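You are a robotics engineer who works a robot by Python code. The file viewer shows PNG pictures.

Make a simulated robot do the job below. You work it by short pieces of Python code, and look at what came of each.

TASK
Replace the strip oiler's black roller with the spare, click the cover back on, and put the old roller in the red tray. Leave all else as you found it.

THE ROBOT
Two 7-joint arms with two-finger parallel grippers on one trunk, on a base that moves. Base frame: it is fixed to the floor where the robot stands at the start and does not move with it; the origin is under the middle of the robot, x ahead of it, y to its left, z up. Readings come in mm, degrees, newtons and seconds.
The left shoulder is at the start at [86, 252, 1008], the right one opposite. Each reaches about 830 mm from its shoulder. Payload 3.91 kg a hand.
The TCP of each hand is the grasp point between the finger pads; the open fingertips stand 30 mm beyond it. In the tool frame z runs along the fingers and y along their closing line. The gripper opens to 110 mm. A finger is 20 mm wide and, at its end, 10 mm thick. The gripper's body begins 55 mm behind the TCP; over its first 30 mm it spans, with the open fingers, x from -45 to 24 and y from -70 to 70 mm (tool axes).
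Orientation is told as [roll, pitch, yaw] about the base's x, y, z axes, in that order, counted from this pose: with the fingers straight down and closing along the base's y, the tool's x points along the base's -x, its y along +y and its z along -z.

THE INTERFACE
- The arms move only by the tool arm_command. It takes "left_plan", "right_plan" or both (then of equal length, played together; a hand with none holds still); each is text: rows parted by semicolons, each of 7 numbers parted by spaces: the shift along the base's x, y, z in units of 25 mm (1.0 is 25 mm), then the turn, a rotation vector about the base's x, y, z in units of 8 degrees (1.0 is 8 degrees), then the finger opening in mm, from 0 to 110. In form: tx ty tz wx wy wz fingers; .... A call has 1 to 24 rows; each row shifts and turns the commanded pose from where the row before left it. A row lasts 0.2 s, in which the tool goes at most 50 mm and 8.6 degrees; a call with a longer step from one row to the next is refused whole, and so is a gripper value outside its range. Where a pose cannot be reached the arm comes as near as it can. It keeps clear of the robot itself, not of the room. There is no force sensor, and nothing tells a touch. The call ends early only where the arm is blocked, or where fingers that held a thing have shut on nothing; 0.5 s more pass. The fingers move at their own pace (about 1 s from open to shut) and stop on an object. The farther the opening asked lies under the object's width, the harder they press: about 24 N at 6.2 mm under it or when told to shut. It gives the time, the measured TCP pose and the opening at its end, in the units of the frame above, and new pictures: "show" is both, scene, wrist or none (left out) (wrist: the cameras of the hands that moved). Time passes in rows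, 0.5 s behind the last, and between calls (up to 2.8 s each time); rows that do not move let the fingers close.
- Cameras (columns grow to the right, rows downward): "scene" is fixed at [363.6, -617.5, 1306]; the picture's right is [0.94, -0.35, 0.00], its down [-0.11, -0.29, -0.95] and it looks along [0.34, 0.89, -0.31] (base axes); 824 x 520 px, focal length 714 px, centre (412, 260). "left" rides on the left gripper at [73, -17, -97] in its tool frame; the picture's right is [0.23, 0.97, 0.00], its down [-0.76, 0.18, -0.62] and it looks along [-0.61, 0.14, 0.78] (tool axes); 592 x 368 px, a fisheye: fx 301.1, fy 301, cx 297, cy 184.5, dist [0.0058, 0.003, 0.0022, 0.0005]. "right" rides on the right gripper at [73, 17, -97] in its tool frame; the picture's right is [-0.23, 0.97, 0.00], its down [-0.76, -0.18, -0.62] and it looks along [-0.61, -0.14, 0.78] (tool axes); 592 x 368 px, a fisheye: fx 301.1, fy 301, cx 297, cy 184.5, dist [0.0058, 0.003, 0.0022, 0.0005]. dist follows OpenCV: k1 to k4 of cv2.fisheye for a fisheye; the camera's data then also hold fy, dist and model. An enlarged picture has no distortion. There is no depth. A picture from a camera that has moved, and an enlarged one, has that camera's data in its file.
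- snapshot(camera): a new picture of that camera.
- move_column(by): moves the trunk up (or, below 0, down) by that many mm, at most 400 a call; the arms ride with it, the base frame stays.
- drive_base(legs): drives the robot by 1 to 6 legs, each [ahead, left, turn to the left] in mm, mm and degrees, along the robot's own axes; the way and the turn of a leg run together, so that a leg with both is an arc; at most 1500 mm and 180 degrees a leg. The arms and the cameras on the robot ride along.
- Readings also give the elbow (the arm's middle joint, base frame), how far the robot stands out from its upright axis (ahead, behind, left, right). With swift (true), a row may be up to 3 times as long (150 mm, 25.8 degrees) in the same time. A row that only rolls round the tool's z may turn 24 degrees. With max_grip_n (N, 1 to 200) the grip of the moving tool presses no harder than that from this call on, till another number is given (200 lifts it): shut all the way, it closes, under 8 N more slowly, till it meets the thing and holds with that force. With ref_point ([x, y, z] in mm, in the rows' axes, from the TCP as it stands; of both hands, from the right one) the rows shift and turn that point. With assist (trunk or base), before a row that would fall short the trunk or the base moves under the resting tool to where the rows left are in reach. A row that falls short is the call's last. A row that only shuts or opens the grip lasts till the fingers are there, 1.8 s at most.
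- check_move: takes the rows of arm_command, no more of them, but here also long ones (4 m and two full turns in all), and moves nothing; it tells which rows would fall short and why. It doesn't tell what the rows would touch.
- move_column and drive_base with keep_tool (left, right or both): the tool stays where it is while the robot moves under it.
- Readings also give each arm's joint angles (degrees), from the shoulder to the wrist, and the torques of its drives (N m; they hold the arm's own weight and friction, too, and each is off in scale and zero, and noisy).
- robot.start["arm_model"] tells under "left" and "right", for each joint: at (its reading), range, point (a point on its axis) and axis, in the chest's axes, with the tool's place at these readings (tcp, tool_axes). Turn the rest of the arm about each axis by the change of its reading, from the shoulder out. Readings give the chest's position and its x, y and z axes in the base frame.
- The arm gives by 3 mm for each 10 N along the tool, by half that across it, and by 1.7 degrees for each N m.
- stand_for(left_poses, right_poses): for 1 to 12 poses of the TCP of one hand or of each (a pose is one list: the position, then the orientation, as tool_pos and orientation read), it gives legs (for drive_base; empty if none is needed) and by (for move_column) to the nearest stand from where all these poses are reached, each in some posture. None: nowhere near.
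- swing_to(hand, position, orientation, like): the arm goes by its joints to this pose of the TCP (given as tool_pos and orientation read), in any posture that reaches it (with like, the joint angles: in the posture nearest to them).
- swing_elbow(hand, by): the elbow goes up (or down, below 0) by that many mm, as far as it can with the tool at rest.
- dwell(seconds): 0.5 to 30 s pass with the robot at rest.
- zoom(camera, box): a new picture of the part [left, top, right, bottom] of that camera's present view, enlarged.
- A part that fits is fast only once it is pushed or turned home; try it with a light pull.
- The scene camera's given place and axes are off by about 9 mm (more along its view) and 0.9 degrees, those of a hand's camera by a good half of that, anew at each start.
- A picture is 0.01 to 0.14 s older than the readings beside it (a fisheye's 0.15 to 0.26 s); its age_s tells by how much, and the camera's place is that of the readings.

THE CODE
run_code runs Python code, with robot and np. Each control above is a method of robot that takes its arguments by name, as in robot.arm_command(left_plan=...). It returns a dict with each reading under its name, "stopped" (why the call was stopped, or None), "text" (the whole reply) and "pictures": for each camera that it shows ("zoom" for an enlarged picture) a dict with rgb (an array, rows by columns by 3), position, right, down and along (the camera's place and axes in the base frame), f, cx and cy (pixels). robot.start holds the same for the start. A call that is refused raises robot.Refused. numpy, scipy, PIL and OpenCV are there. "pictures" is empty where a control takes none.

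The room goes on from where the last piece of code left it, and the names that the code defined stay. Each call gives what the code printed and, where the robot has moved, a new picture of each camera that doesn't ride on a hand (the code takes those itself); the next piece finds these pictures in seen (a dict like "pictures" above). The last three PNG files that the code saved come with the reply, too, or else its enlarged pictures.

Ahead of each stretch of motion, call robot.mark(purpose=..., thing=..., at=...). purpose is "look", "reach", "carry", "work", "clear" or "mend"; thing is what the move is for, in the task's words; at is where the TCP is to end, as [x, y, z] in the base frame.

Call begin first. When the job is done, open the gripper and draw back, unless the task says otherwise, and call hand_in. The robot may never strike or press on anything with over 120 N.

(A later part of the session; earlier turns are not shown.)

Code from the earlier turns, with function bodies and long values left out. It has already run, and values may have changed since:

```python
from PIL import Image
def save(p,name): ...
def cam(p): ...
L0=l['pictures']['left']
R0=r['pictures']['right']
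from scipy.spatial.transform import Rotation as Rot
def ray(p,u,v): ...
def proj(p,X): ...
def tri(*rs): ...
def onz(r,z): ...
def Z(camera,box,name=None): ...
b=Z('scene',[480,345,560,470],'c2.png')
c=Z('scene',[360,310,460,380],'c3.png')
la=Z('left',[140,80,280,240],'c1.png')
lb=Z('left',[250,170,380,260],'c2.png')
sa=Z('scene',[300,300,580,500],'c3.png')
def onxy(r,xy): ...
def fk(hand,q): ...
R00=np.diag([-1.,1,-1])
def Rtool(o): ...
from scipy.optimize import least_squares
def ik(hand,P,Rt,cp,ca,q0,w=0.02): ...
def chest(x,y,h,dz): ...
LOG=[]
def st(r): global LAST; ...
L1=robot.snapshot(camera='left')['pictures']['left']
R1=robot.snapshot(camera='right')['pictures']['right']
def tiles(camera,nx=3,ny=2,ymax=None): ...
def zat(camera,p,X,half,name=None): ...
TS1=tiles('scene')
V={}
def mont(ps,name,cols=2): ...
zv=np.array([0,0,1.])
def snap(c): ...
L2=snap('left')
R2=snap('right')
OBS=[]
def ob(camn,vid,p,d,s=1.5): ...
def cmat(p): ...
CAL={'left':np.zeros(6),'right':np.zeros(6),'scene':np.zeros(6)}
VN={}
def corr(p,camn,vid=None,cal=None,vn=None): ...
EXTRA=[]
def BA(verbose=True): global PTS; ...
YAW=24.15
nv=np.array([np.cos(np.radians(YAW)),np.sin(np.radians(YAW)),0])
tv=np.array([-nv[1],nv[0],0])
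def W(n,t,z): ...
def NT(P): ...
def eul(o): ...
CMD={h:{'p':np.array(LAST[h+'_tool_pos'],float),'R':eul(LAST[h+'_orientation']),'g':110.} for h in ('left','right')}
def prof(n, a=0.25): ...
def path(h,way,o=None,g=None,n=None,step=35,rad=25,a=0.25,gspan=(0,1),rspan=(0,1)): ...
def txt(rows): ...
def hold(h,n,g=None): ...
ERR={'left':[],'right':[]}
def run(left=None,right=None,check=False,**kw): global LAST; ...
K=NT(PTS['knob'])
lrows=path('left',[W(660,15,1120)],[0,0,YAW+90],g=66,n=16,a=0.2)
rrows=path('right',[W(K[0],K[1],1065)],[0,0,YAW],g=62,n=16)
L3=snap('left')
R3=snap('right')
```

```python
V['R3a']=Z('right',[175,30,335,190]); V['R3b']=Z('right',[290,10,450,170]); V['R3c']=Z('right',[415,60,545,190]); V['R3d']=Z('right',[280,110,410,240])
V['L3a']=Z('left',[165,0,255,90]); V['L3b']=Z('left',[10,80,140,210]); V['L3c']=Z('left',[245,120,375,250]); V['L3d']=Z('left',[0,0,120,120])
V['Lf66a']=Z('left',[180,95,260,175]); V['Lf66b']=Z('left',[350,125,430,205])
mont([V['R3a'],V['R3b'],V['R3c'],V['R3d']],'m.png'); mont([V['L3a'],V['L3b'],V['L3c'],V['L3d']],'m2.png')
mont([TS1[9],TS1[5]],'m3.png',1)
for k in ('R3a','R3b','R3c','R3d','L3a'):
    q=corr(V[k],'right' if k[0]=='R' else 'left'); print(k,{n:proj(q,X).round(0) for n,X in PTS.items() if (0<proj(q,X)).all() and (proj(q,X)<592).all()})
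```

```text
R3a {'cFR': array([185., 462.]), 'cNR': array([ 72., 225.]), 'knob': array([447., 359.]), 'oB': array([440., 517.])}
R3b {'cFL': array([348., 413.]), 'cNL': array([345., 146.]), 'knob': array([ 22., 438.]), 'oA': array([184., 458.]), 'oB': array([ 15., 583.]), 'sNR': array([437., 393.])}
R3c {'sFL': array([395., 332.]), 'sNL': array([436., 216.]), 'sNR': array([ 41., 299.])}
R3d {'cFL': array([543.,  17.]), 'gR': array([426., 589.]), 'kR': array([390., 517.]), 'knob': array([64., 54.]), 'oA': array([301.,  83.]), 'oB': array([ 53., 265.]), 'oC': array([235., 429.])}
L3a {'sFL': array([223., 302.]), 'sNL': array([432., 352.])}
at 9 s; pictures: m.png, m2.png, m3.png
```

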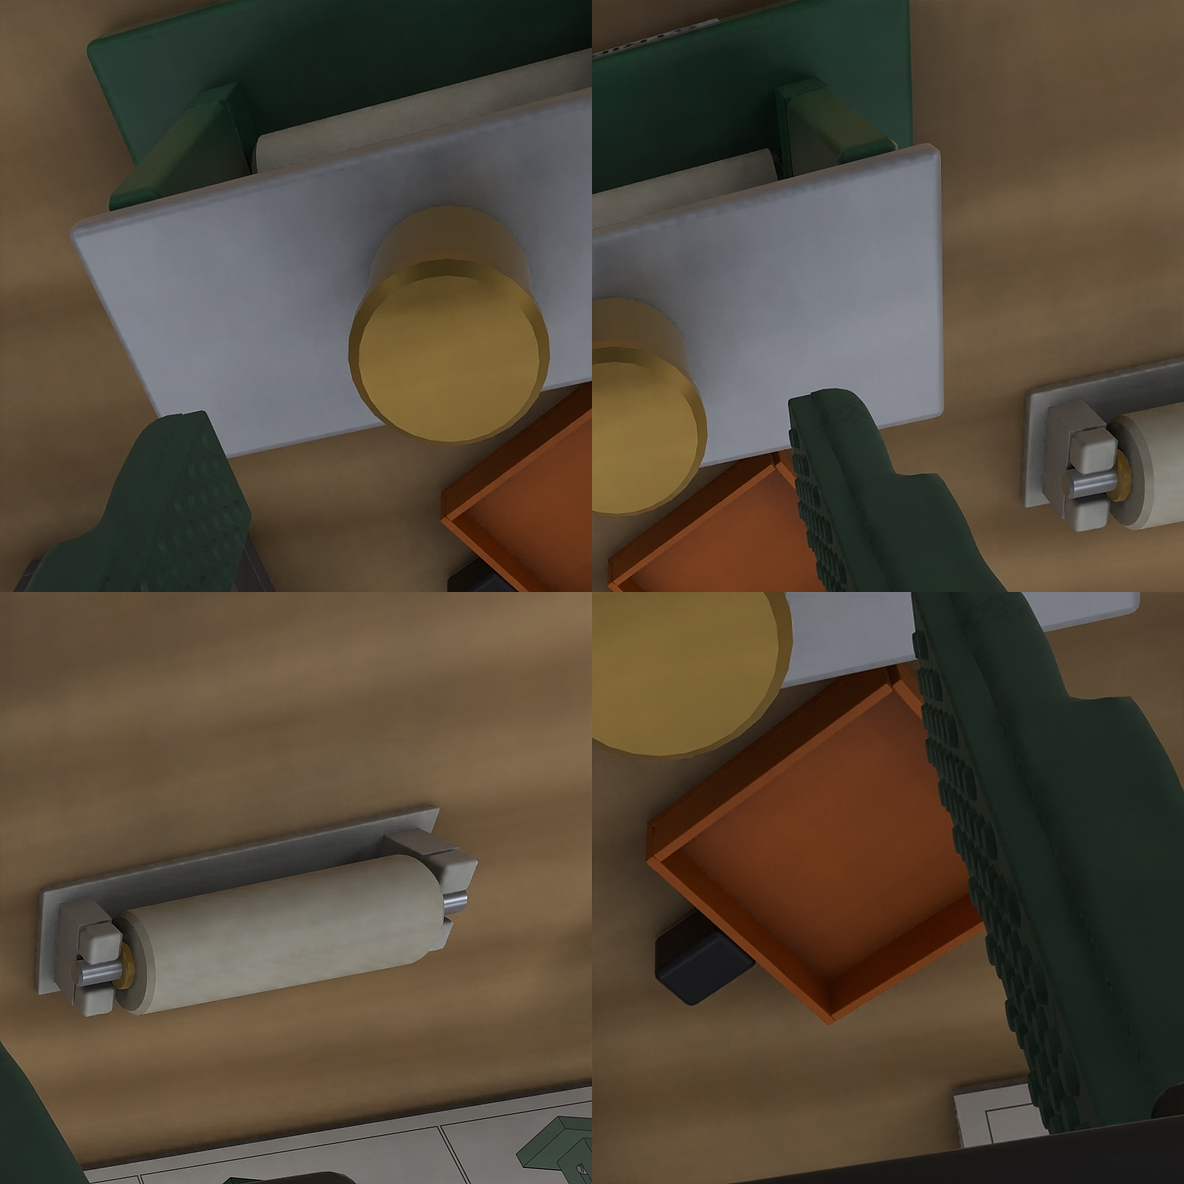

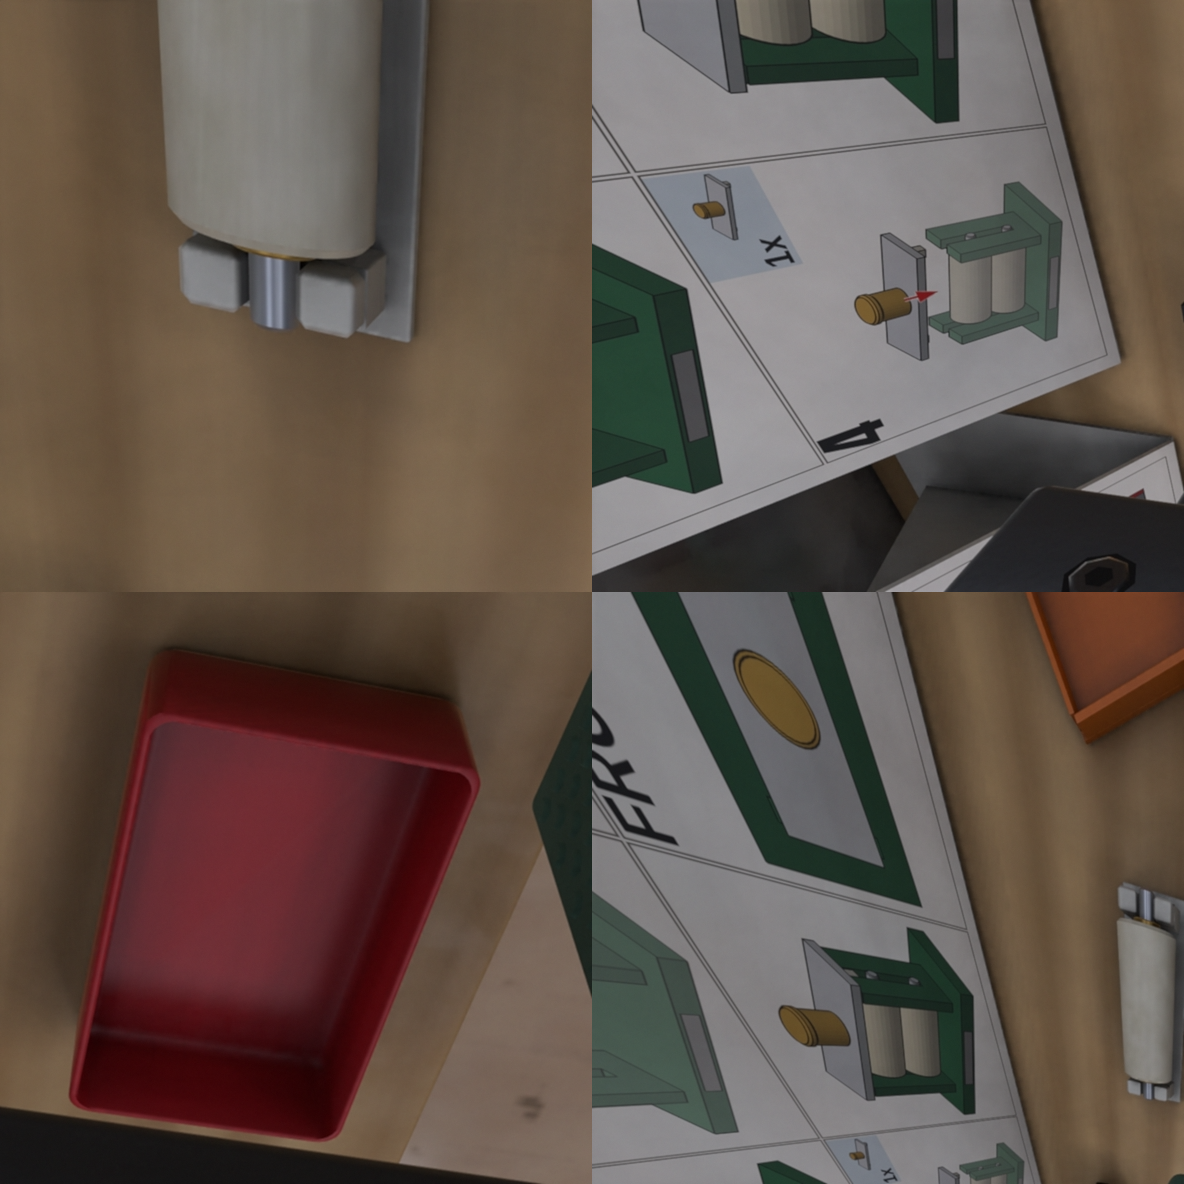

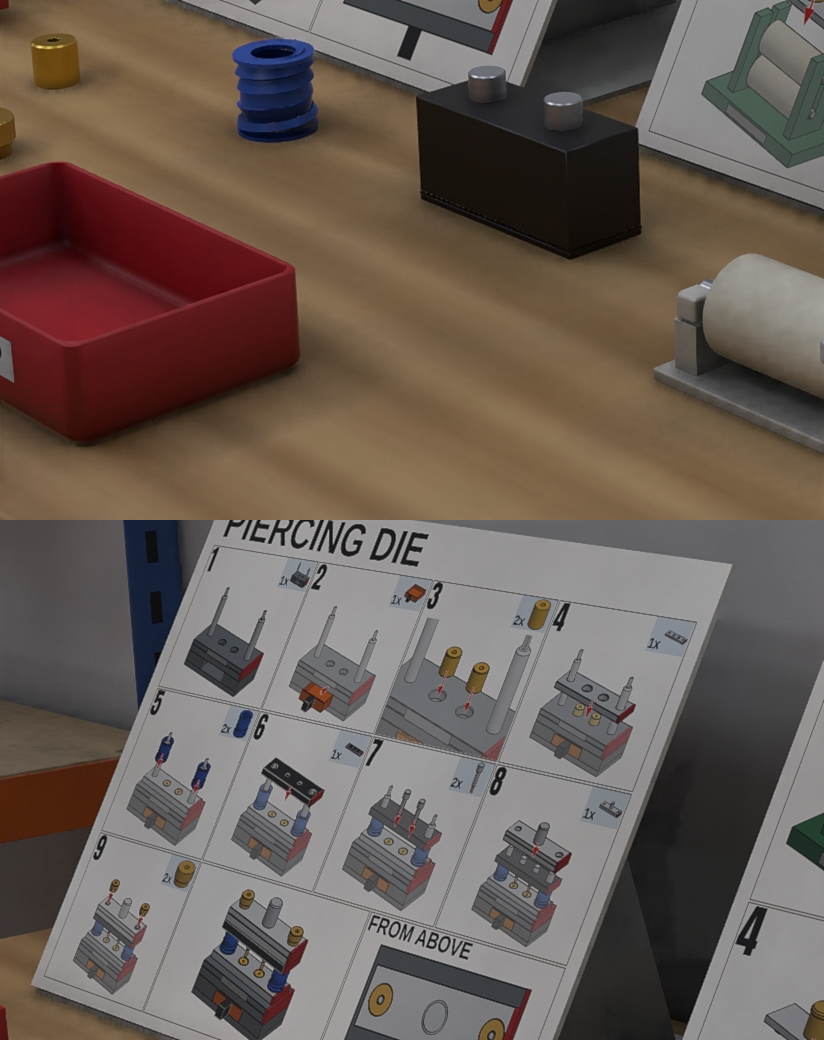

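```python
ob('right','R3',V['R3a'],{'knob':(449,357),'oB':(441,518)})
ob('right','R3',V['R3a'],{'cNR':(69,233)},3)
ob('right','R3',V['R3b'],{'cNL':(349,147),'cFL':(353,416)},3)
ob('right','R3',V['R3b'],{'oA':(185,461),'oB':(16,585),'sNR':(438,394),'sFR':(435,507)})
ob('right','R3',V['R3c'],{'sNL':(440,216),'sNR':(42,300),'sFR':(38,402)})
ob('right','R3',V['R3d'],{'oA':(301,86),'oB':(54,267),'oC':(238,432),'kR':(394,518)})
ob('left','L3',V['L3a'],{'sNL':(411,341)})
ob('left','L3',V['L3d'],{'gC':(186,108),'gL':(329,314)})
ob('left','L3',V['L3b'],{'kL':(515,355)}); ob('scene','S',TS1[9],{'kL':(649,131),'sNL':(655,369)})
BA()
mont([V['Lf110a'],V['Lf110b'],V['Lf66a'],V['Lf66b'],V['Rf110a'],V['Rf110b']],'m.png')
```

```text
left [-1.68  0.53  1.68 -0.16 -0.12  0.5 ] [1.2  1.67 1.9  0.13 0.16 0.16]
right [ 1.11  1.09  2.17 -0.01 -0.12 -0.17] [1.45 1.72 1.94 0.14 0.14 0.16]
scene [ 3.07 -8.38 11.96  0.68  0.27  0.15] [2.7  3.31 3.44 0.16 0.16 0.19]
cFL [692.3  127.99 972.51] [0.99 0.99 2.41]
cFR [749.46   0.26 972.71] [1.28 1.33 2.43]
cNL [641.31 105.16 971.74] [0.9  0.97 2.4 ]
cNR [698.99 -22.79 972.09] [1.21 1.3  2.42]
gC [900.34 271.56 920.45] [1.64 1.23 2.78]
gL [861.15 320.02 890.54] [1.51 1.21 2.89]
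gR [910.2  207.65 893.16] [1.98 1.73 3.06]
kL [733.52 564.3  870.61] [1.6  3.33 3.44]
kR [902.22 197.53 871.06] [1.88 1.58 3.  ]
knob [ 695.21   52.27 1007.87] [1.06 1.13 2.38]
nut [558.16 139.55 874.48] [0.83 0.86 2.58]
oA [756.03 121.21 876.24] [1.23 1.08 2.79]
oB [820.64  71.28 876.9 ] [1.4  1.26 2.68]
oC [868.88 135.58 877.83] [1.55 1.31 2.76]
sFL [706.39 354.02 862.07] [1.02 0.96 2.65]
sNL [662.87 334.36 862.07] [0.83 0.81 2.61]
sNR [720.74 206.9  861.74] [1.   0.91 2.6 ]
{'L0': array([ 0.18,  0.01,  0.42,  0.02, -0.04, -0.02]), 'L1': array([-0.16, -0.23, -0.78, -0.04,  0.13,  0.02]), 'L2': array([ 0.06, -0.03,  0.62,  0.  , -0.04,  0.05]), 'L3': array([-0.18, -0.06, -0.35,  0.01,  0.05, -0.09]), 'R1': array([-0.39, -0.43, -0.42, -0.05,  0.08, -0.03]), 'R2': array([-0.13,  0.63,  0.35,  0.07, -0.05,  0.07]), 'R3': array([ 0.55,  0.07,  0.01, -0.02, -0.01, -0.03])}
big cNR R2 [0.01 5.2 ]
big cNL R2 [4.15 0.4 ]
big knob R2 [-0.09 -3.5 ]
cost 43.46367789836496 72
at 9 s; pictures: m.png
```

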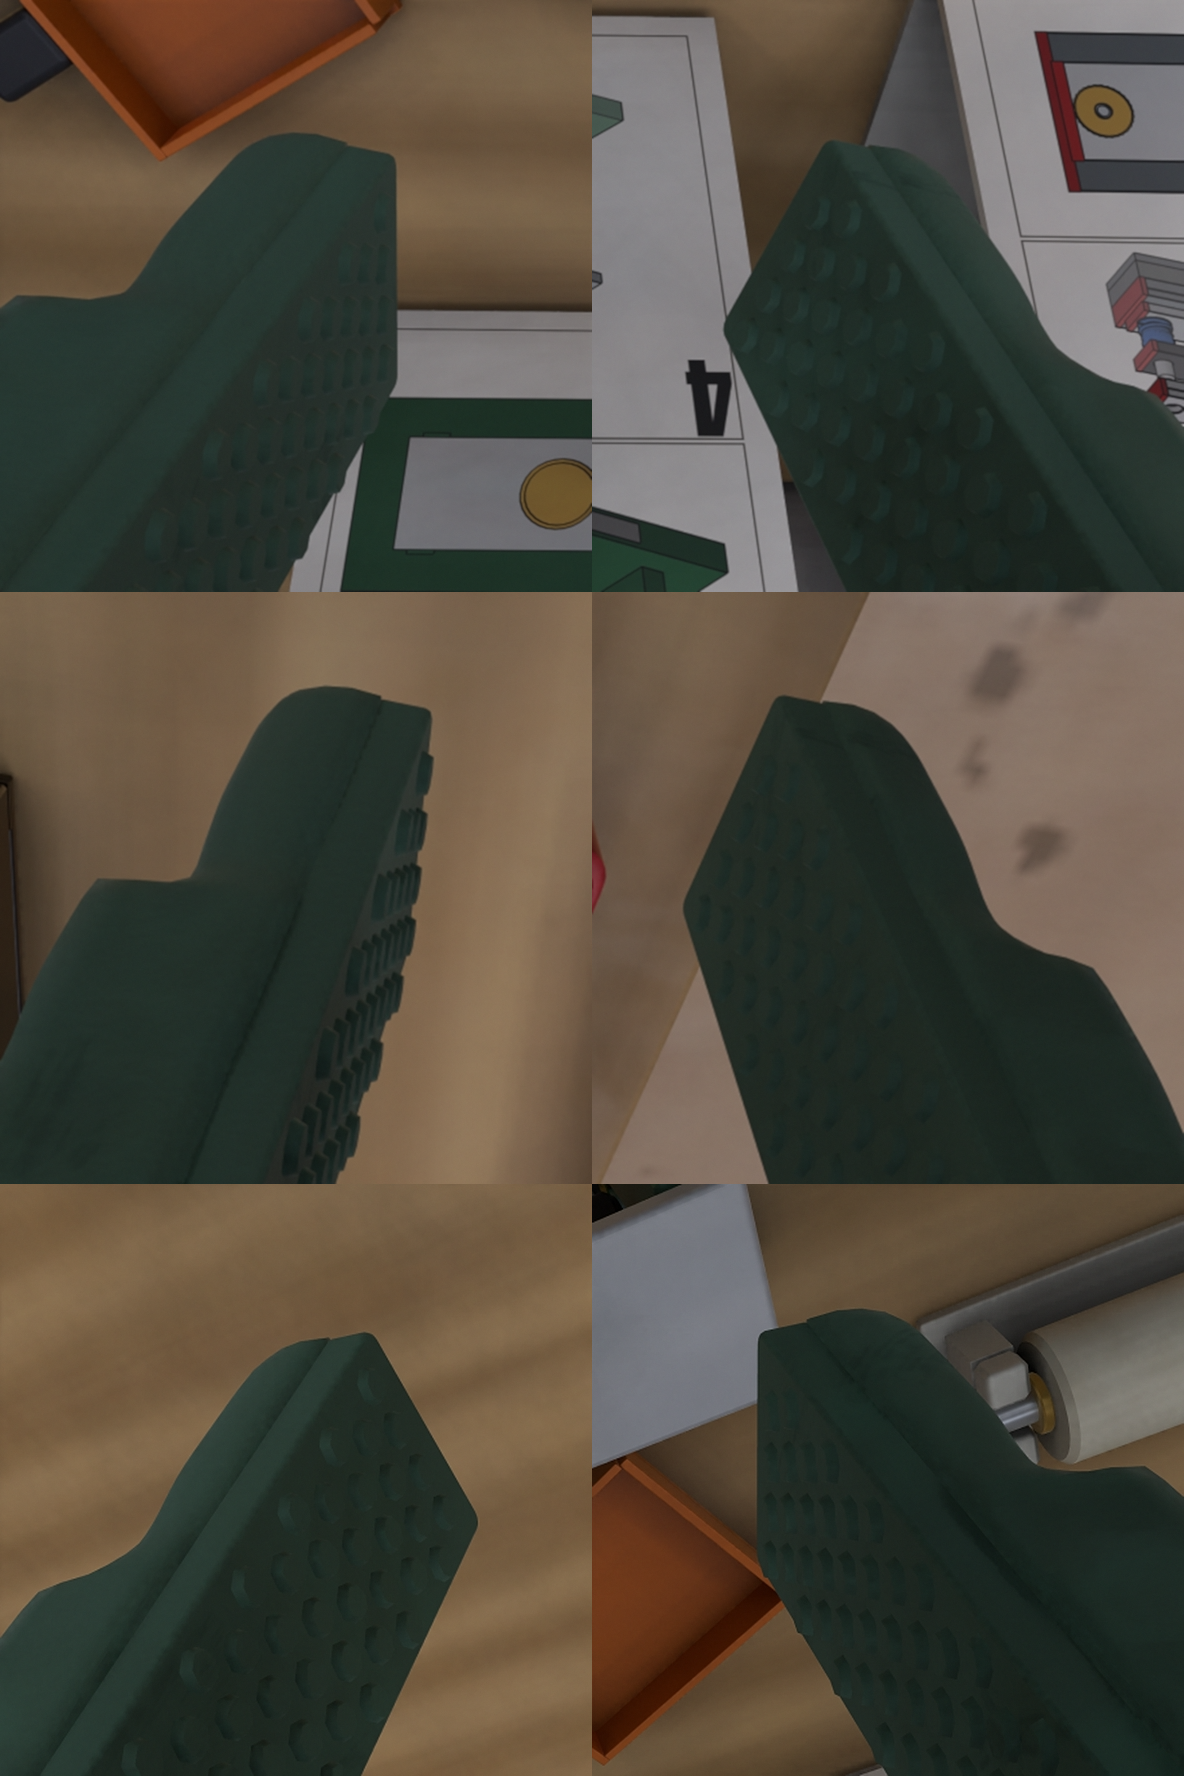

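```python
def nomcam(h):
    s=1 if h=='left' else -1
    return cmat({'right':[s*0.2278,0.9737,0],'down':[-0.7613,s*0.1781,-0.6234],'along':[-0.607,s*0.142,0.7819]}),np.array([73.03,-s*17.09,-97])
def toolcam(p,h):
    M,P=nomcam(h); q=cam(p); q['position']=P; q['right'],q['down'],q['along']=M.T; return q
def toolfromcam(p,h):
    M,P=nomcam(h); R=cmat(p)@M.T; return np.array(p['position'])-R@P, Rot.from_matrix(R@R00.T).as_euler('xyz',degrees=True)
for p,h,r in [(L0,'left',robot.start),(R0,'right',robot.start),(L1,'left',LOG[0]),(R1,'right',LOG[0]),(L2,'left',LOG[1]),(R2,'right',LOG[1]),(L3,'left',LOG[2]),(R3,'right',LOG[2])]:
    P,o=toolfromcam(p,h); print(h,P-r[h+'_tool_pos'],o-r[h+'_orientation'])
FO=[('left',V['Lf110a'],110,-1,1,396,156),('left',V['Lf110a'],110,-1,-1,398,386),('left',V['Lf110b'],110,1,1,236,139),('left',V['Lf110b'],110,1,-1,130,328),
('left',V['Lf66a'],66.4,-1,1,433,118),('left',V['Lf66b'],66.4,1,1,186,102),('left',V['Lf66b'],66.4,1,-1,90,316),
('right',V['Rf110a'],110,-1,1,371,147),('right',V['Rf110a'],110,-1,-1,479,339),('right',V['Rf110b'],110,1,1,167,149),('right',V['Rf110b'],110,1,-1,165,377),
('right',V['R3a'],61.7,-1,1,206,411),('right',V['R3a'],61.7,-1,-1,252,518),('right',V['R3b'],61.7,1,1,197,399)]
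def fres(c,w,dy,z):
    return np.concatenate([proj(corr(toolcam(p,h),h,cal=c[h]),[sx*w,sy*(g/2+dy),z])-(u,v) for h,p,g,sy,sx,u,v in FO])
s=least_squares(lambda x:fres(CAL,*x),[10,0,30]); print(s.x,s.fun.round(0))
s=least_squares(lambda x:np.r_[fres({'left':x[:6],'right':x[6:12]},x[12],x[13],30)/2,(x[3:6]-CAL['left'][3:])/.15,(x[9:12]-CAL['right'][3:])/.15],np.r_[CAL['left'],CAL['right'],10,0]); print(s.x,s.fun.round(1))
FW=s.x[12:14]
```

```text
left [-0.21 -0.92 -0.47] [-0.05  0.07 -0.02]
right [-0.21 -0.92 -1.43] [ 0.1   0.12 -0.13]
left [-0.16 -0.08 -0.02] [ 0.04 -0.11 -0.09]
right [ 1.43 -0.03 -1.74] [ 0.1   0.11 -0.12]
left [ 0.5  -0.8  -1.73] [-0.01 -0.03  0.01]
right [ 0.04  0.73 -0.39] [ 0.07 -0.08 -0.1 ]
left [ 0.4   0.19 -0.18] [-0.07 -0.02  0.11]
right [-0.98  1.72 -1.07] [ 0.02 -0.13  0.  ]
[10.02  1.58 31.84] [-28.  -1. -26.   1. -20.   1. -20.   5. -37.  -2. -20.   1. -20.   5.
  46.  -3.  43.  -4.  30.   2.  29.   4.  19.  -2.  19.  -3.  18.   0.]
[-3.76  1.48  1.97 -0.18 -0.07  0.56  3.93  1.58  4.89  0.01 -0.09 -0.06
  9.72  0.71] [ 0.4  0.2  0.3 -0.6  0.2 -0.2  0.3  0.6 -0.7  0.1 -0.3 -0.1 -0.  -0.1
 -0.1  0.3  0.4 -0.2 -0.1 -0.1  0.6  0.7 -0.6 -0.6  0.2 -1.  -0.7  0.2
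 -0.1  0.4  0.4  0.2  0.2  0.8]
at 9 s; pictures: none, as the robot has not moved
```

```python
FOT=[(h,toolcam(p,h),g,sy,sx,u,v) for h,p,g,sy,sx,u,v in FO]
def fres2(c,P):
    return np.concatenate([proj(corr(p,h,cal=c[h]),[sx*FW[0],sy*(g/2+FW[1]),29.8])-(u,v) for h,p,g,sy,sx,u,v in FOT])/6
EXTRA.append(fres2)
BA()
for n in PTS: print(n,NT(PTS[n]))
from PIL import ImageDraw
def box(c,h):
    c=np.array(c,float);E=[]
    for ax in range(3):
        o=[i for i in range(3) if i!=ax]
        for s1 in(-1,1):
            for s2 in(-1,1):
                a=c.copy();a[o[0]]+=s1*h[o[0]];a[o[1]]+=s2*h[o[1]];b=a.copy();a[ax]-=h[ax];b[ax]+=h[ax];E.append(np.array([a,b]))
    return E
def circ(c,r,ax):
    o=[i for i in range(3) if i!=ax];t=np.linspace(0,2*np.pi,41);P=np.tile(np.array(c,float),(41,1));P[:,o[0]]+=r*np.cos(t);P[:,o[1]]+=r*np.sin(t);return [P]
def overlay(q,E,f=lambda x:W(*x),col=(255,0,0),im=None):
    im=Image.fromarray(q['rgb'] if im is None else im);d=ImageDraw.Draw(im)
    for e in E:
        if len(e)==2: e=np.linspace(e[0],e[1],8)
        d.line([tuple(proj(q,f(x))) for x in e],fill=col,width=1)
    return np.array(im)
sb=corr(b,'scene'); ssa=corr(sa,'scene')
def onp(r,axis,val):
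    o,d=r; a=[nv,tv,zv][axis]; return NT(o+d*(val-o@a)/(d@a))
K=NT(PTS['knob'])
for k,v in {'upper axle end':(408,248),'lower axle end':(402,383)}.items(): print(k,onp(ray(sb,*v),0,K[0])-[K[0],K[1],0])
q=corr(V['L1oil'],'left','L1')
for k,v in {'upper axle endL':(946-592,344),'lower axle endL':(968-592,285)}.items(): print(k,onp(ray(q,*v),0,K[0])-[K[0],K[1],0])
for k,v in {'tab bot near':(391,196),'tab bot far':(413,186),'slot near':(384,400),'slot far':(409,380),'post near foot':(327,507),'post far foot':(462,417),'post near step':(327,440),'post far step':(464,355),'post top near':(337,185),'post top far':(473,127)}.items(): print(k,onp(ray(sb,*v),1,K[1]-62)-[K[0],K[1],0])
```

```text
left [-4.48  1.66  2.19 -0.12  0.22  0.6 ] [0.39 0.33 0.48 0.11 0.12 0.1 ]
right [ 3.68  1.84  4.31  0.04 -0.02 -0.2 ] [0.4  0.41 0.53 0.13 0.12 0.11]
scene [  3.84 -10.34  17.84   0.61   0.21   0.22] [2.01 2.57 2.67 0.16 0.13 0.18]
cFL [692.42 129.29 973.42] [0.71 0.63 1.02]
cFR [749.41   2.77 973.52] [0.9  0.76 1.06]
cNL [641.78 106.51 972.72] [0.6  0.56 1.  ]
cNR [699.31 -20.14 972.93] [0.82 0.69 1.03]
gC [899.48 272.87 921.04] [1.39 0.92 1.61]
gL [860.51 321.2  891.21] [1.3  0.97 1.78]
gR [909.26 209.46 893.69] [1.77 1.46 2.03]
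kL [732.7  562.97 871.92] [1.48 3.13 2.51]
kR [901.27 199.36 871.69] [1.67 1.28 1.94]
knob [ 695.36   54.33 1008.71] [0.68 0.55 0.99]
nut [558.71 140.79 876.25] [0.63 0.59 1.28]
oA [755.75 123.1  877.34] [0.97 0.71 1.65]
oB [820.12  73.61 877.76] [1.08 0.77 1.44]
oC [868.08 137.63 878.57] [1.27 0.9  1.57]
sFL [706.24 355.05 863.32] [0.88 0.86 1.41]
sNL [662.95 335.19 863.26] [0.69 0.73 1.32]
sNR [720.61 208.26 862.88] [0.8  0.66 1.32]
{'L0': array([ 0.29,  0.84,  0.37,  0.06, -0.05,  0.03]), 'L1': array([ 0.09,  0.07, -1.22, -0.04,  0.12,  0.06]), 'L2': array([-0.24,  0.15,  0.39,  0.03, -0.02,  0.03]), 'L3': array([-0.  , -0.15, -0.24,  0.01,  0.03, -0.13]), 'R1': array([-0.24, -0.53, -0.4 , -0.07,  0.06, -0.04]), 'R2': array([-0.26,  0.32,  0.29,  0.03, -0.03,  0.07]), 'R3': array([ 0.26, -0.81,  0.44, -0.02, -0.01, -0.03])}
big cNR R2 [0.26 5.38]
big cNL R2 [3.07 0.61]
big knob R2 [-0.07 -3.42]
big cNL L1 [-0.33  2.8 ]
big gC L3 [ 2.51 -2.06]
cost 51.63181014385927 72
cFL [ 684.72 -165.31  973.42]
cFR [ 684.96 -304.07  973.52]
cNL [ 629.18 -165.38  972.72]
cNR [ 629.86 -304.48  972.93]
gC [ 932.4  -119.02  921.04]
gL [916.61 -58.97 891.21]
gR [ 915.38 -180.87  893.69]
kL [898.9  213.93 871.92]
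kR [ 903.95 -186.82  871.69]
knob [ 656.73 -234.91 1008.71]
nut [ 567.41 -100.12  876.25]
oA [ 739.97 -196.87  877.34]
oB [ 778.45 -268.37  877.76]
oC [ 848.41 -229.57  878.57]
sFL [789.69  35.04 863.32]
sNL [742.06  34.62 863.26]
sNR [ 742.74 -104.79  862.88]
upper axle end [ -0.   -65.63 938.35]
lower axle end [  0.   -65.73 899.27]
upper axle endL [  0.    64.36 938.61]
lower axle endL [  0.    63.6  898.94]
tab bot near [ -3.3 -62.  953. ]
tab bot far [  6.   -62.   952.37]
slot near [ -2.38 -62.   893.7 ]
slot far [  8.28 -62.   895.02]
post near foot [-25.01 -62.   872.27]
post far foot [ 33.51 -62.   872.86]
post near step [-26.1  -62.   892.43]
post far step [ 32.89 -62.   892.08]
post top near [-26.02 -62.   964.52]
post top far [ 31.42 -62.   960.04]
at 9 s; pictures: none, as the robot has not moved
```

```python
SREF=Z('scene',[380,310,570,500])
robot.mark(purpose='reach',thing="strip oiler's cover",at=list(W(656.7,-235.5,1006.5)))
r=run(right=path('right',[W(656.7,-235.5,1035),W(656.7,-235.5,1006.5)],n=5))
R4=snap('right'); V['R4a']=Z('right',[195,70,395,270]); V['R4l']=Z('right',[110,50,260,200]);V['R4r']=Z('right',[320,10,470,160])
S4=Z('scene',[420,290,530,400])
def knobE(K): return circ([K[0],K[1],1008.7],15.5,2)+circ([K[0],K[1],1006.7],17.5,2)+circ([K[0],K[1],973.1],16,2)+box([K[0],K[1],969.6],[28,70,3.5])
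q=corr(V['R4a'],'right'); 
mont([overlay(q,knobE(K)),V['R4a'],V['R4l'],V['R4r']],'m.png'); save(S4,'s.png')
print(NT(toolfromcam(R4,'right')[0]))
```

```text
rows 5 stopped None t 10.1 chest [251.9, 15.0, 1216.6]
left cmd ntz [ 660.01   15.   1120.  ] meas-cmd [-0.72 -1.11 -1.4 ] ori [0.1, -0.3, 114.1] grip 66.5 
   q [134.4, 43.6, -104.5, 115.4, -71.0, 86.2, -9.8] tau [15.8, -1.45, 7.31, -2.53, 0.04, 0.11, -0.05]
right cmd ntz [ 656.7 -235.5 1006.5] meas-cmd [-1.9   1.08  0.9 ] ori [0.0, 0.1, 23.8] grip 61.6 
   q [110.5, 21.9, -95.5, 98.7, -88.3, 85.2, -114.6] tau [19.11, -0.68, 10.99, -0.4, 0.07, 0.05, 0.08]
[ 655.38 -234.19 1006.93]
at 10 s; pictures: scene, m.png, s.png
```

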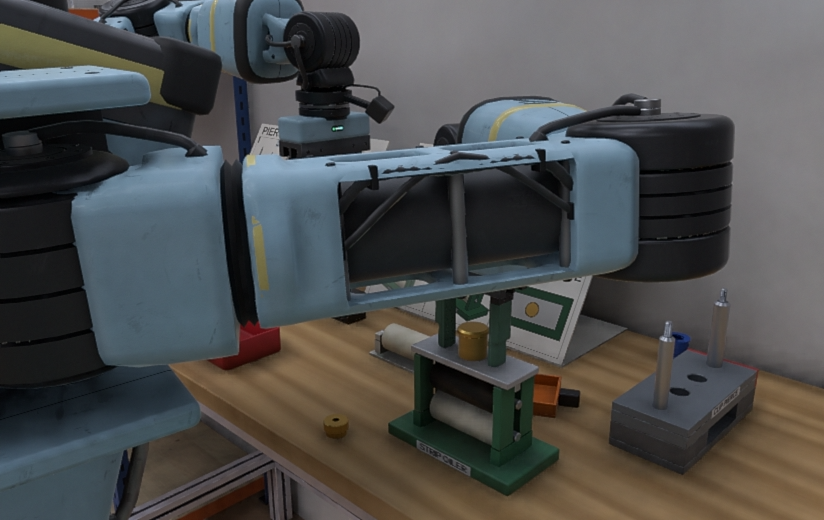

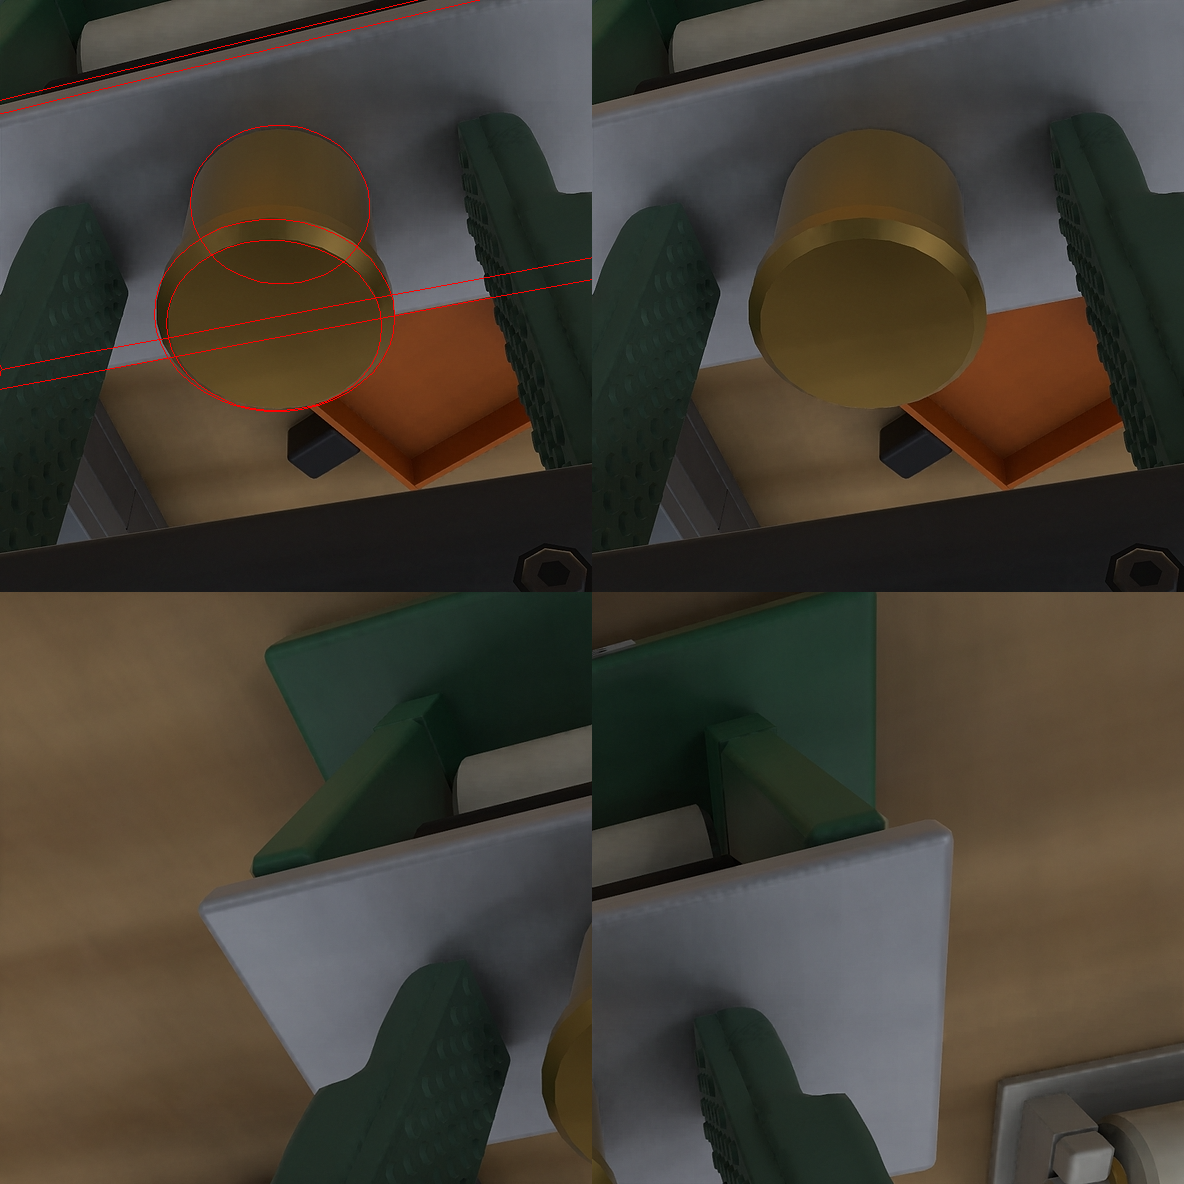

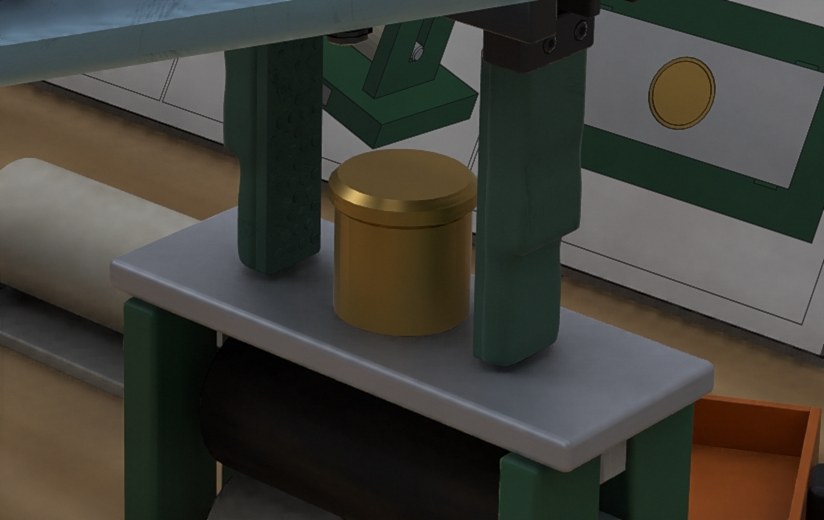

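```python
PC=W(657.9,-236.1,1006.5)
robot.mark(purpose='reach',thing="strip oiler's cover",at=list(PC))
r=run(right=path('right',[PC],n=1,g=50)+hold('right',2,0))
R5=snap('right'); V['R5a']=Z('right',[195,70,395,270]); V['R5l']=Z('right',[110,50,260,200]);V['R5r']=Z('right',[320,10,470,160]); S5=Z('scene',[380,310,570,500])
robot.mark(purpose='work',thing="strip oiler's cover",at=list(PC+8*zv))
r=run(right=path('right',[PC+8*zv],n=4))
R6=snap('right'); V['R6l']=Z('right',[110,50,260,200]);V['R6r']=Z('right',[320,10,470,160]); S6=Z('scene',[380,310,570,500])
mont([V['R5l'],V['R5r'],V['R6l'],V['R6r']],'m.png'); mont([S5,S6],'s.png',1)
```

```text
rows 3 stopped None t 11.0 chest [252.0, 14.9, 1216.5]
left cmd ntz [ 660.01   15.   1120.  ] meas-cmd [-0.71 -1.33 -1.6 ] ori [0.1, -0.3, 114.1] grip 66.5 
   q [134.4, 43.6, -104.5, 115.3, -71.0, 86.2, -9.8] tau [16.03, -1.26, 7.57, -2.23, 0.04, 0.08, -0.13]
right cmd ntz [ 657.9 -236.1 1006.5] meas-cmd [-2.17 -0.15  0.9 ] ori [-0.1, 0.0, 24.3] grip 34.4 
   q [110.5, 22.0, -95.5, 98.4, -88.3, 85.2, -115.4] tau [19.26, -0.82, 11.16, -0.23, 0.34, -0.08, 0.42]
rows 4 stopped None t 12.1 chest [252.1, 15.0, 1216.5]
left cmd ntz [ 660.01   15.   1120.  ] meas-cmd [-0.54 -1.19 -1.5 ] ori [0.1, -0.3, 114.1] grip 66.5 
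   q [134.4, 43.6, -104.5, 115.4, -71.0, 86.2, -9.8] tau [15.59, -1.62, 7.38, -2.47, 0.08, 0.08, -0.07]
right cmd ntz [ 657.9 -236.1 1014.5] meas-cmd [-2.48  0.86  0.5 ] ori [0.0, 0.1, 23.9] grip 34.4 
   q [111.1, 22.1, -95.0, 98.6, -87.7, 85.8, -115.0] tau [20.79, -0.08, 12.4, -0.55, 0.17, 0.17, 0.05]
at 12 s; pictures: scene, m.png, s.png
```

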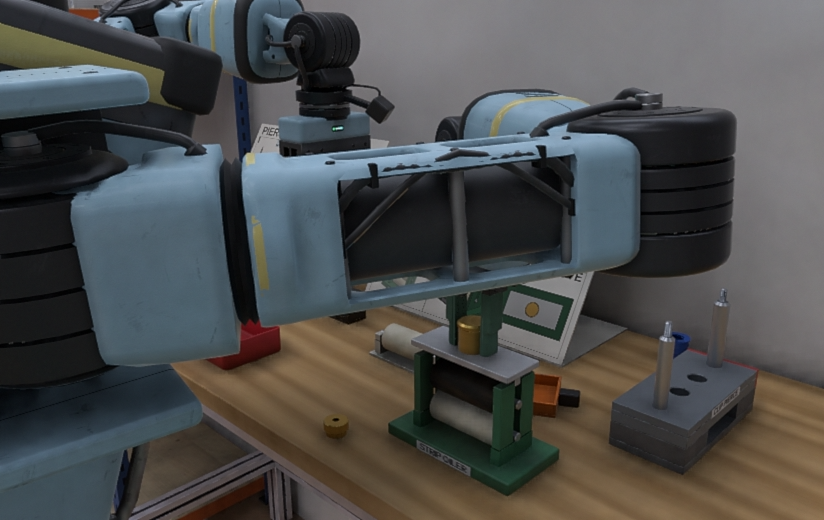

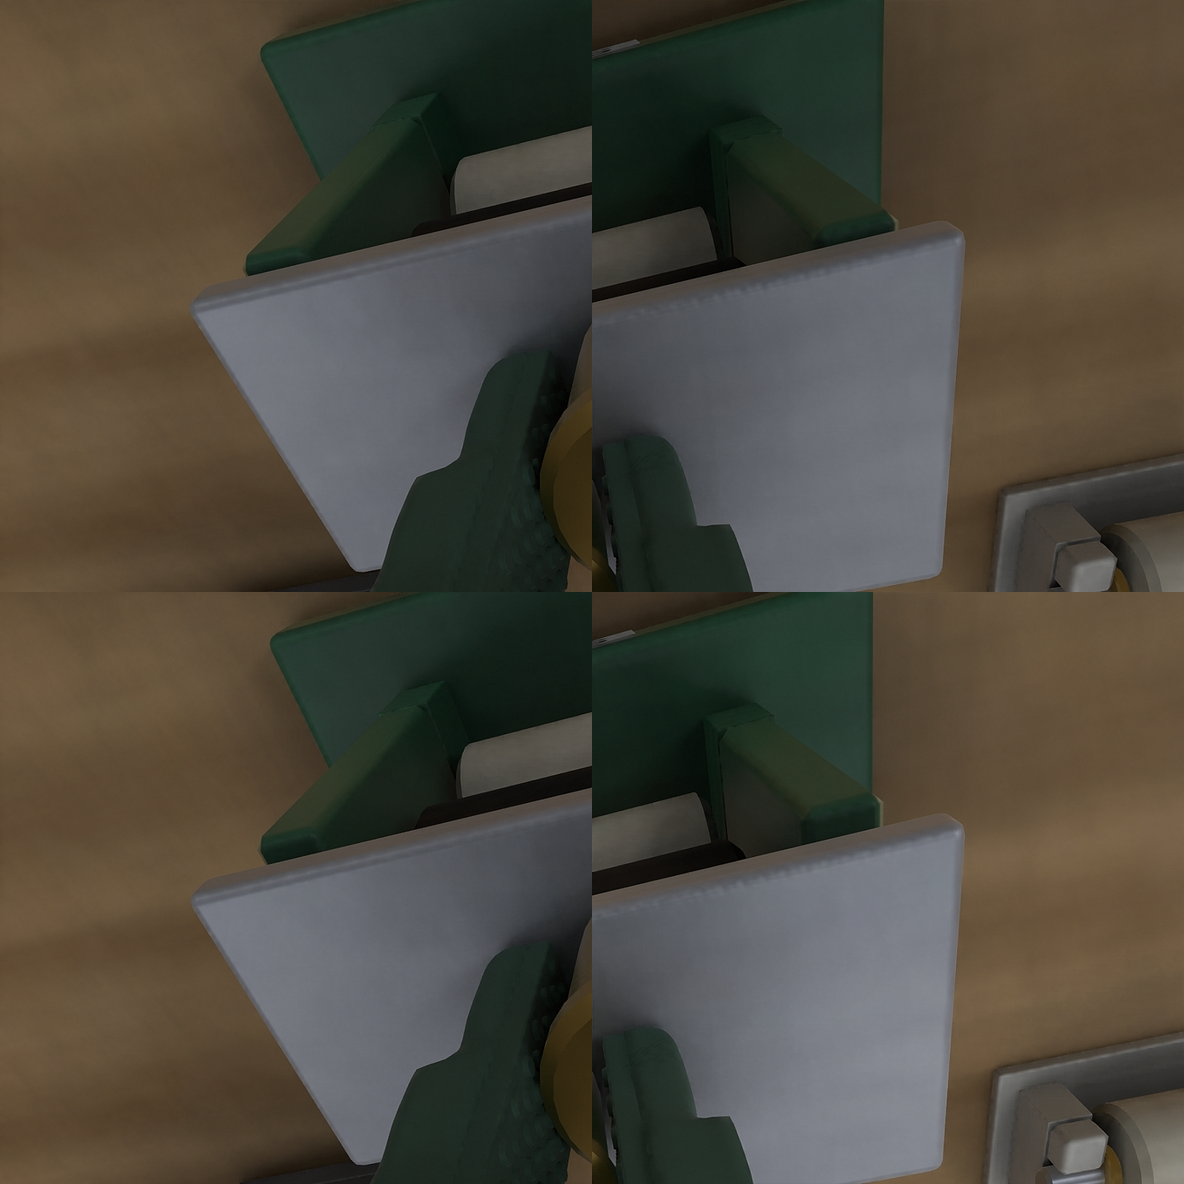

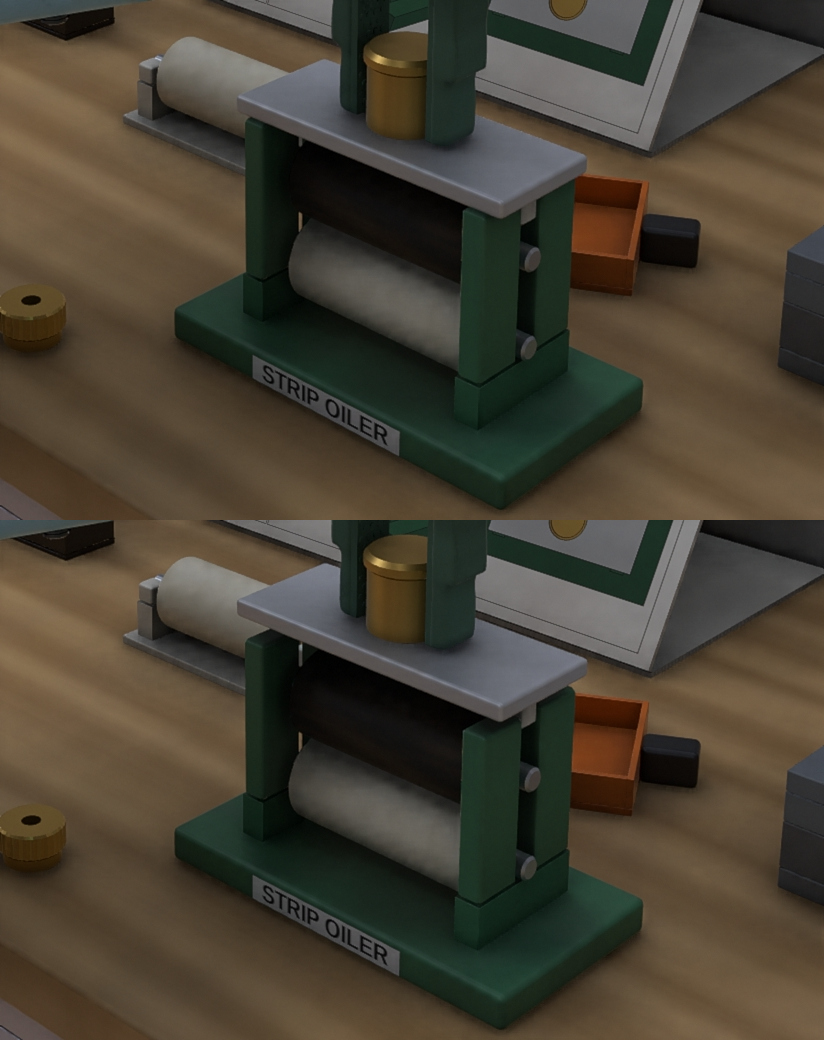

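```python
PARK=W(640,-475,1070)
rrows=path('right',[PC+50*zv,PARK],n=12,rad=22,a=0.35)
lrows=hold('left',3)+path('left',[W(657.5,-233.8,1060),W(657.5,-233.8,1007)],n=13,a=0.3)
r=run(lrows,rrows,check=True)
if 'every row is in reach' in r['text']:
    robot.mark(purpose='reach',thing="black roller",at=list(W(657.5,-233.8,1007)))
    r=run(lrows,rrows)
    L7=snap('left'); R7=snap('right')
    Image.fromarray(np.vstack([L7['rgb'],R7['rgb']])).resize((592*2,368*4),Image.LANCZOS).save('w.png')
    print(NT(toolfromcam(L7,'left')[0]),toolfromcam(L7,'left')[1])
```

```text
every row is in reach
rows 16 stopped None t 15.8 chest [251.4, 14.3, 1217.8]
left cmd ntz [ 657.5  -233.81 1007.  ] meas-cmd [-1.4   0.34 -3.  ] ori [0.1, -0.3, 114.1] grip 66.5 
   q [118.3, 0.7, -106.7, 81.4, -76.5, 75.9, -1.1] tau [19.81, 1.52, 7.75, -2.18, 0.01, 0.05, -0.1]
right cmd ntz [ 640. -475. 1070.] meas-cmd [-0.74 -0.13  0.7 ] ori [0.0, 0.1, 23.9] grip 34.4 
   q [116.4, 53.1, -93.5, 100.0, -84.3, 92.6, -144.3] tau [18.24, -1.85, 11.98, -0.67, 0.06, 0.09, 0.08]
[ 655.28 -233.24 1004.57] [  0.23  -0.32 114.16]
at 16 s; pictures: scene, w.png
```

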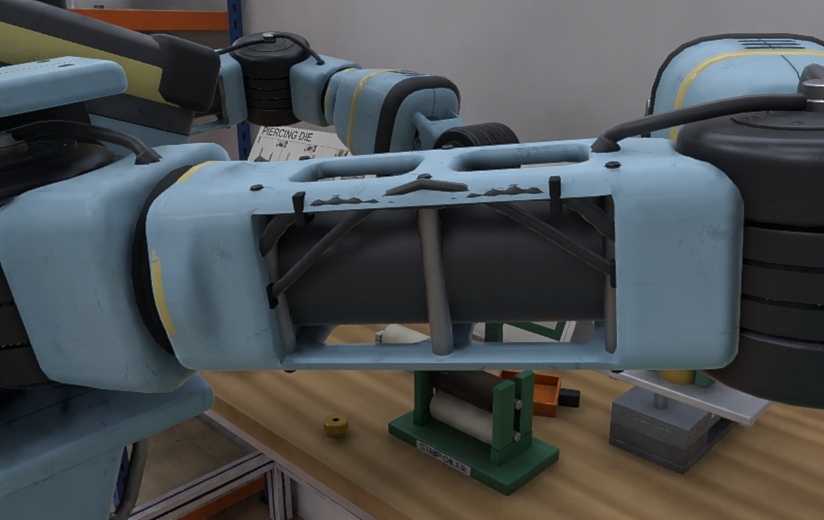

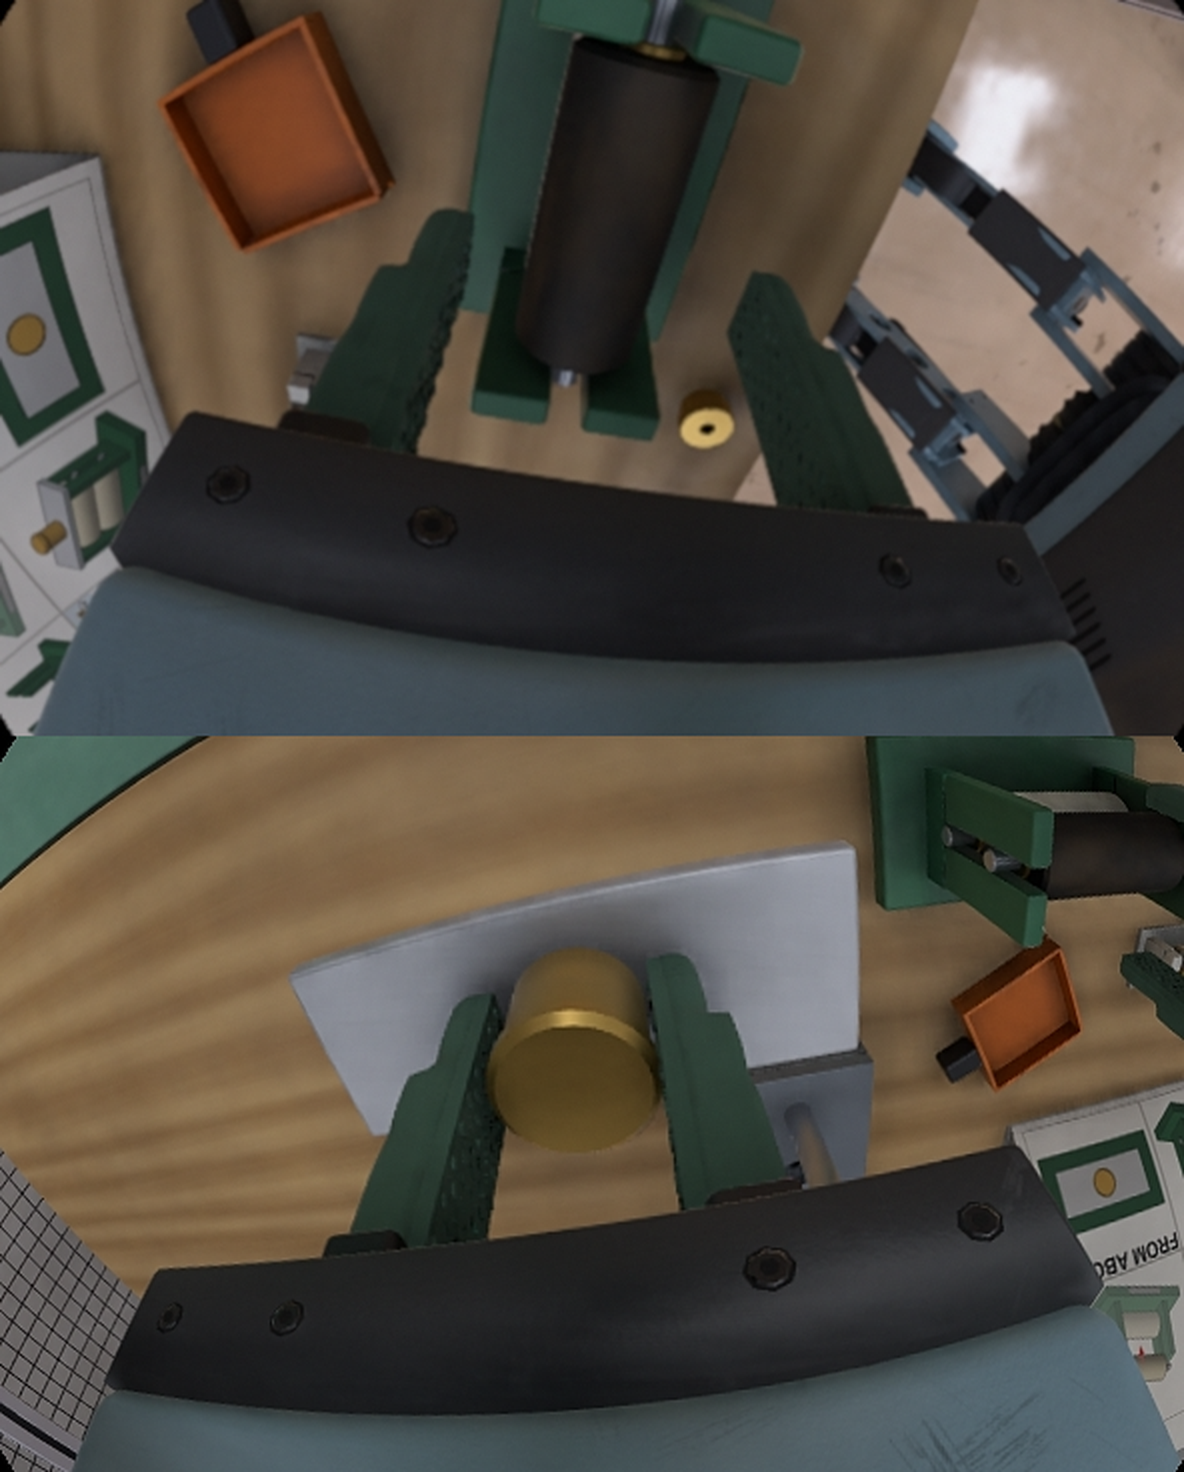

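```python
V['L7n']=Z('left',[262,0,402,70]); V['L7f']=Z('left',[222,120,342,240]); V['L7o']=Z('left',[70,0,210,140]); V['L7nut']=Z('left',[320,180,390,250]); V['L7all']=Z('left',[190,0,430,230])
V['R7']=Z('right',[440,0,580,120])
O=np.array([656.9,-234.9])
def rollerE(c,r=20,hl=48): 
    E=[]
    for s in(-1,1):
        E+=circ([c[0],c[1]+s*(hl-2),c[2]],r,1)+circ([c[0],c[1]+s*65,c[2]],5,1)+circ([c[0],c[1]+s*51,c[2]],9,1)
    return E
def oilerE(O):
    E=box([O[0],O[1],865.5],[46,88,7])
    for s in(-1,1):
        for u in(-1,1): E+=box([O[0]+u*17.75,O[1]+s*58,929.5],[12.25,6,36.5])
    return E
E=oilerE(O)+rollerE([O[0],O[1],938.5])
mont([overlay(corr(V['L7n'],'left'),E),overlay(corr(V['L7f'],'left'),E),overlay(corr(V['R7'],'right'),E),V['L7n'],V['L7f'],V['R7']],'m.png',3)
mont([V['L7o'],V['L7nut'],V['L7all']],'m2.png',3)
```

```text
at 16 s; pictures: m.png, m2.png
```

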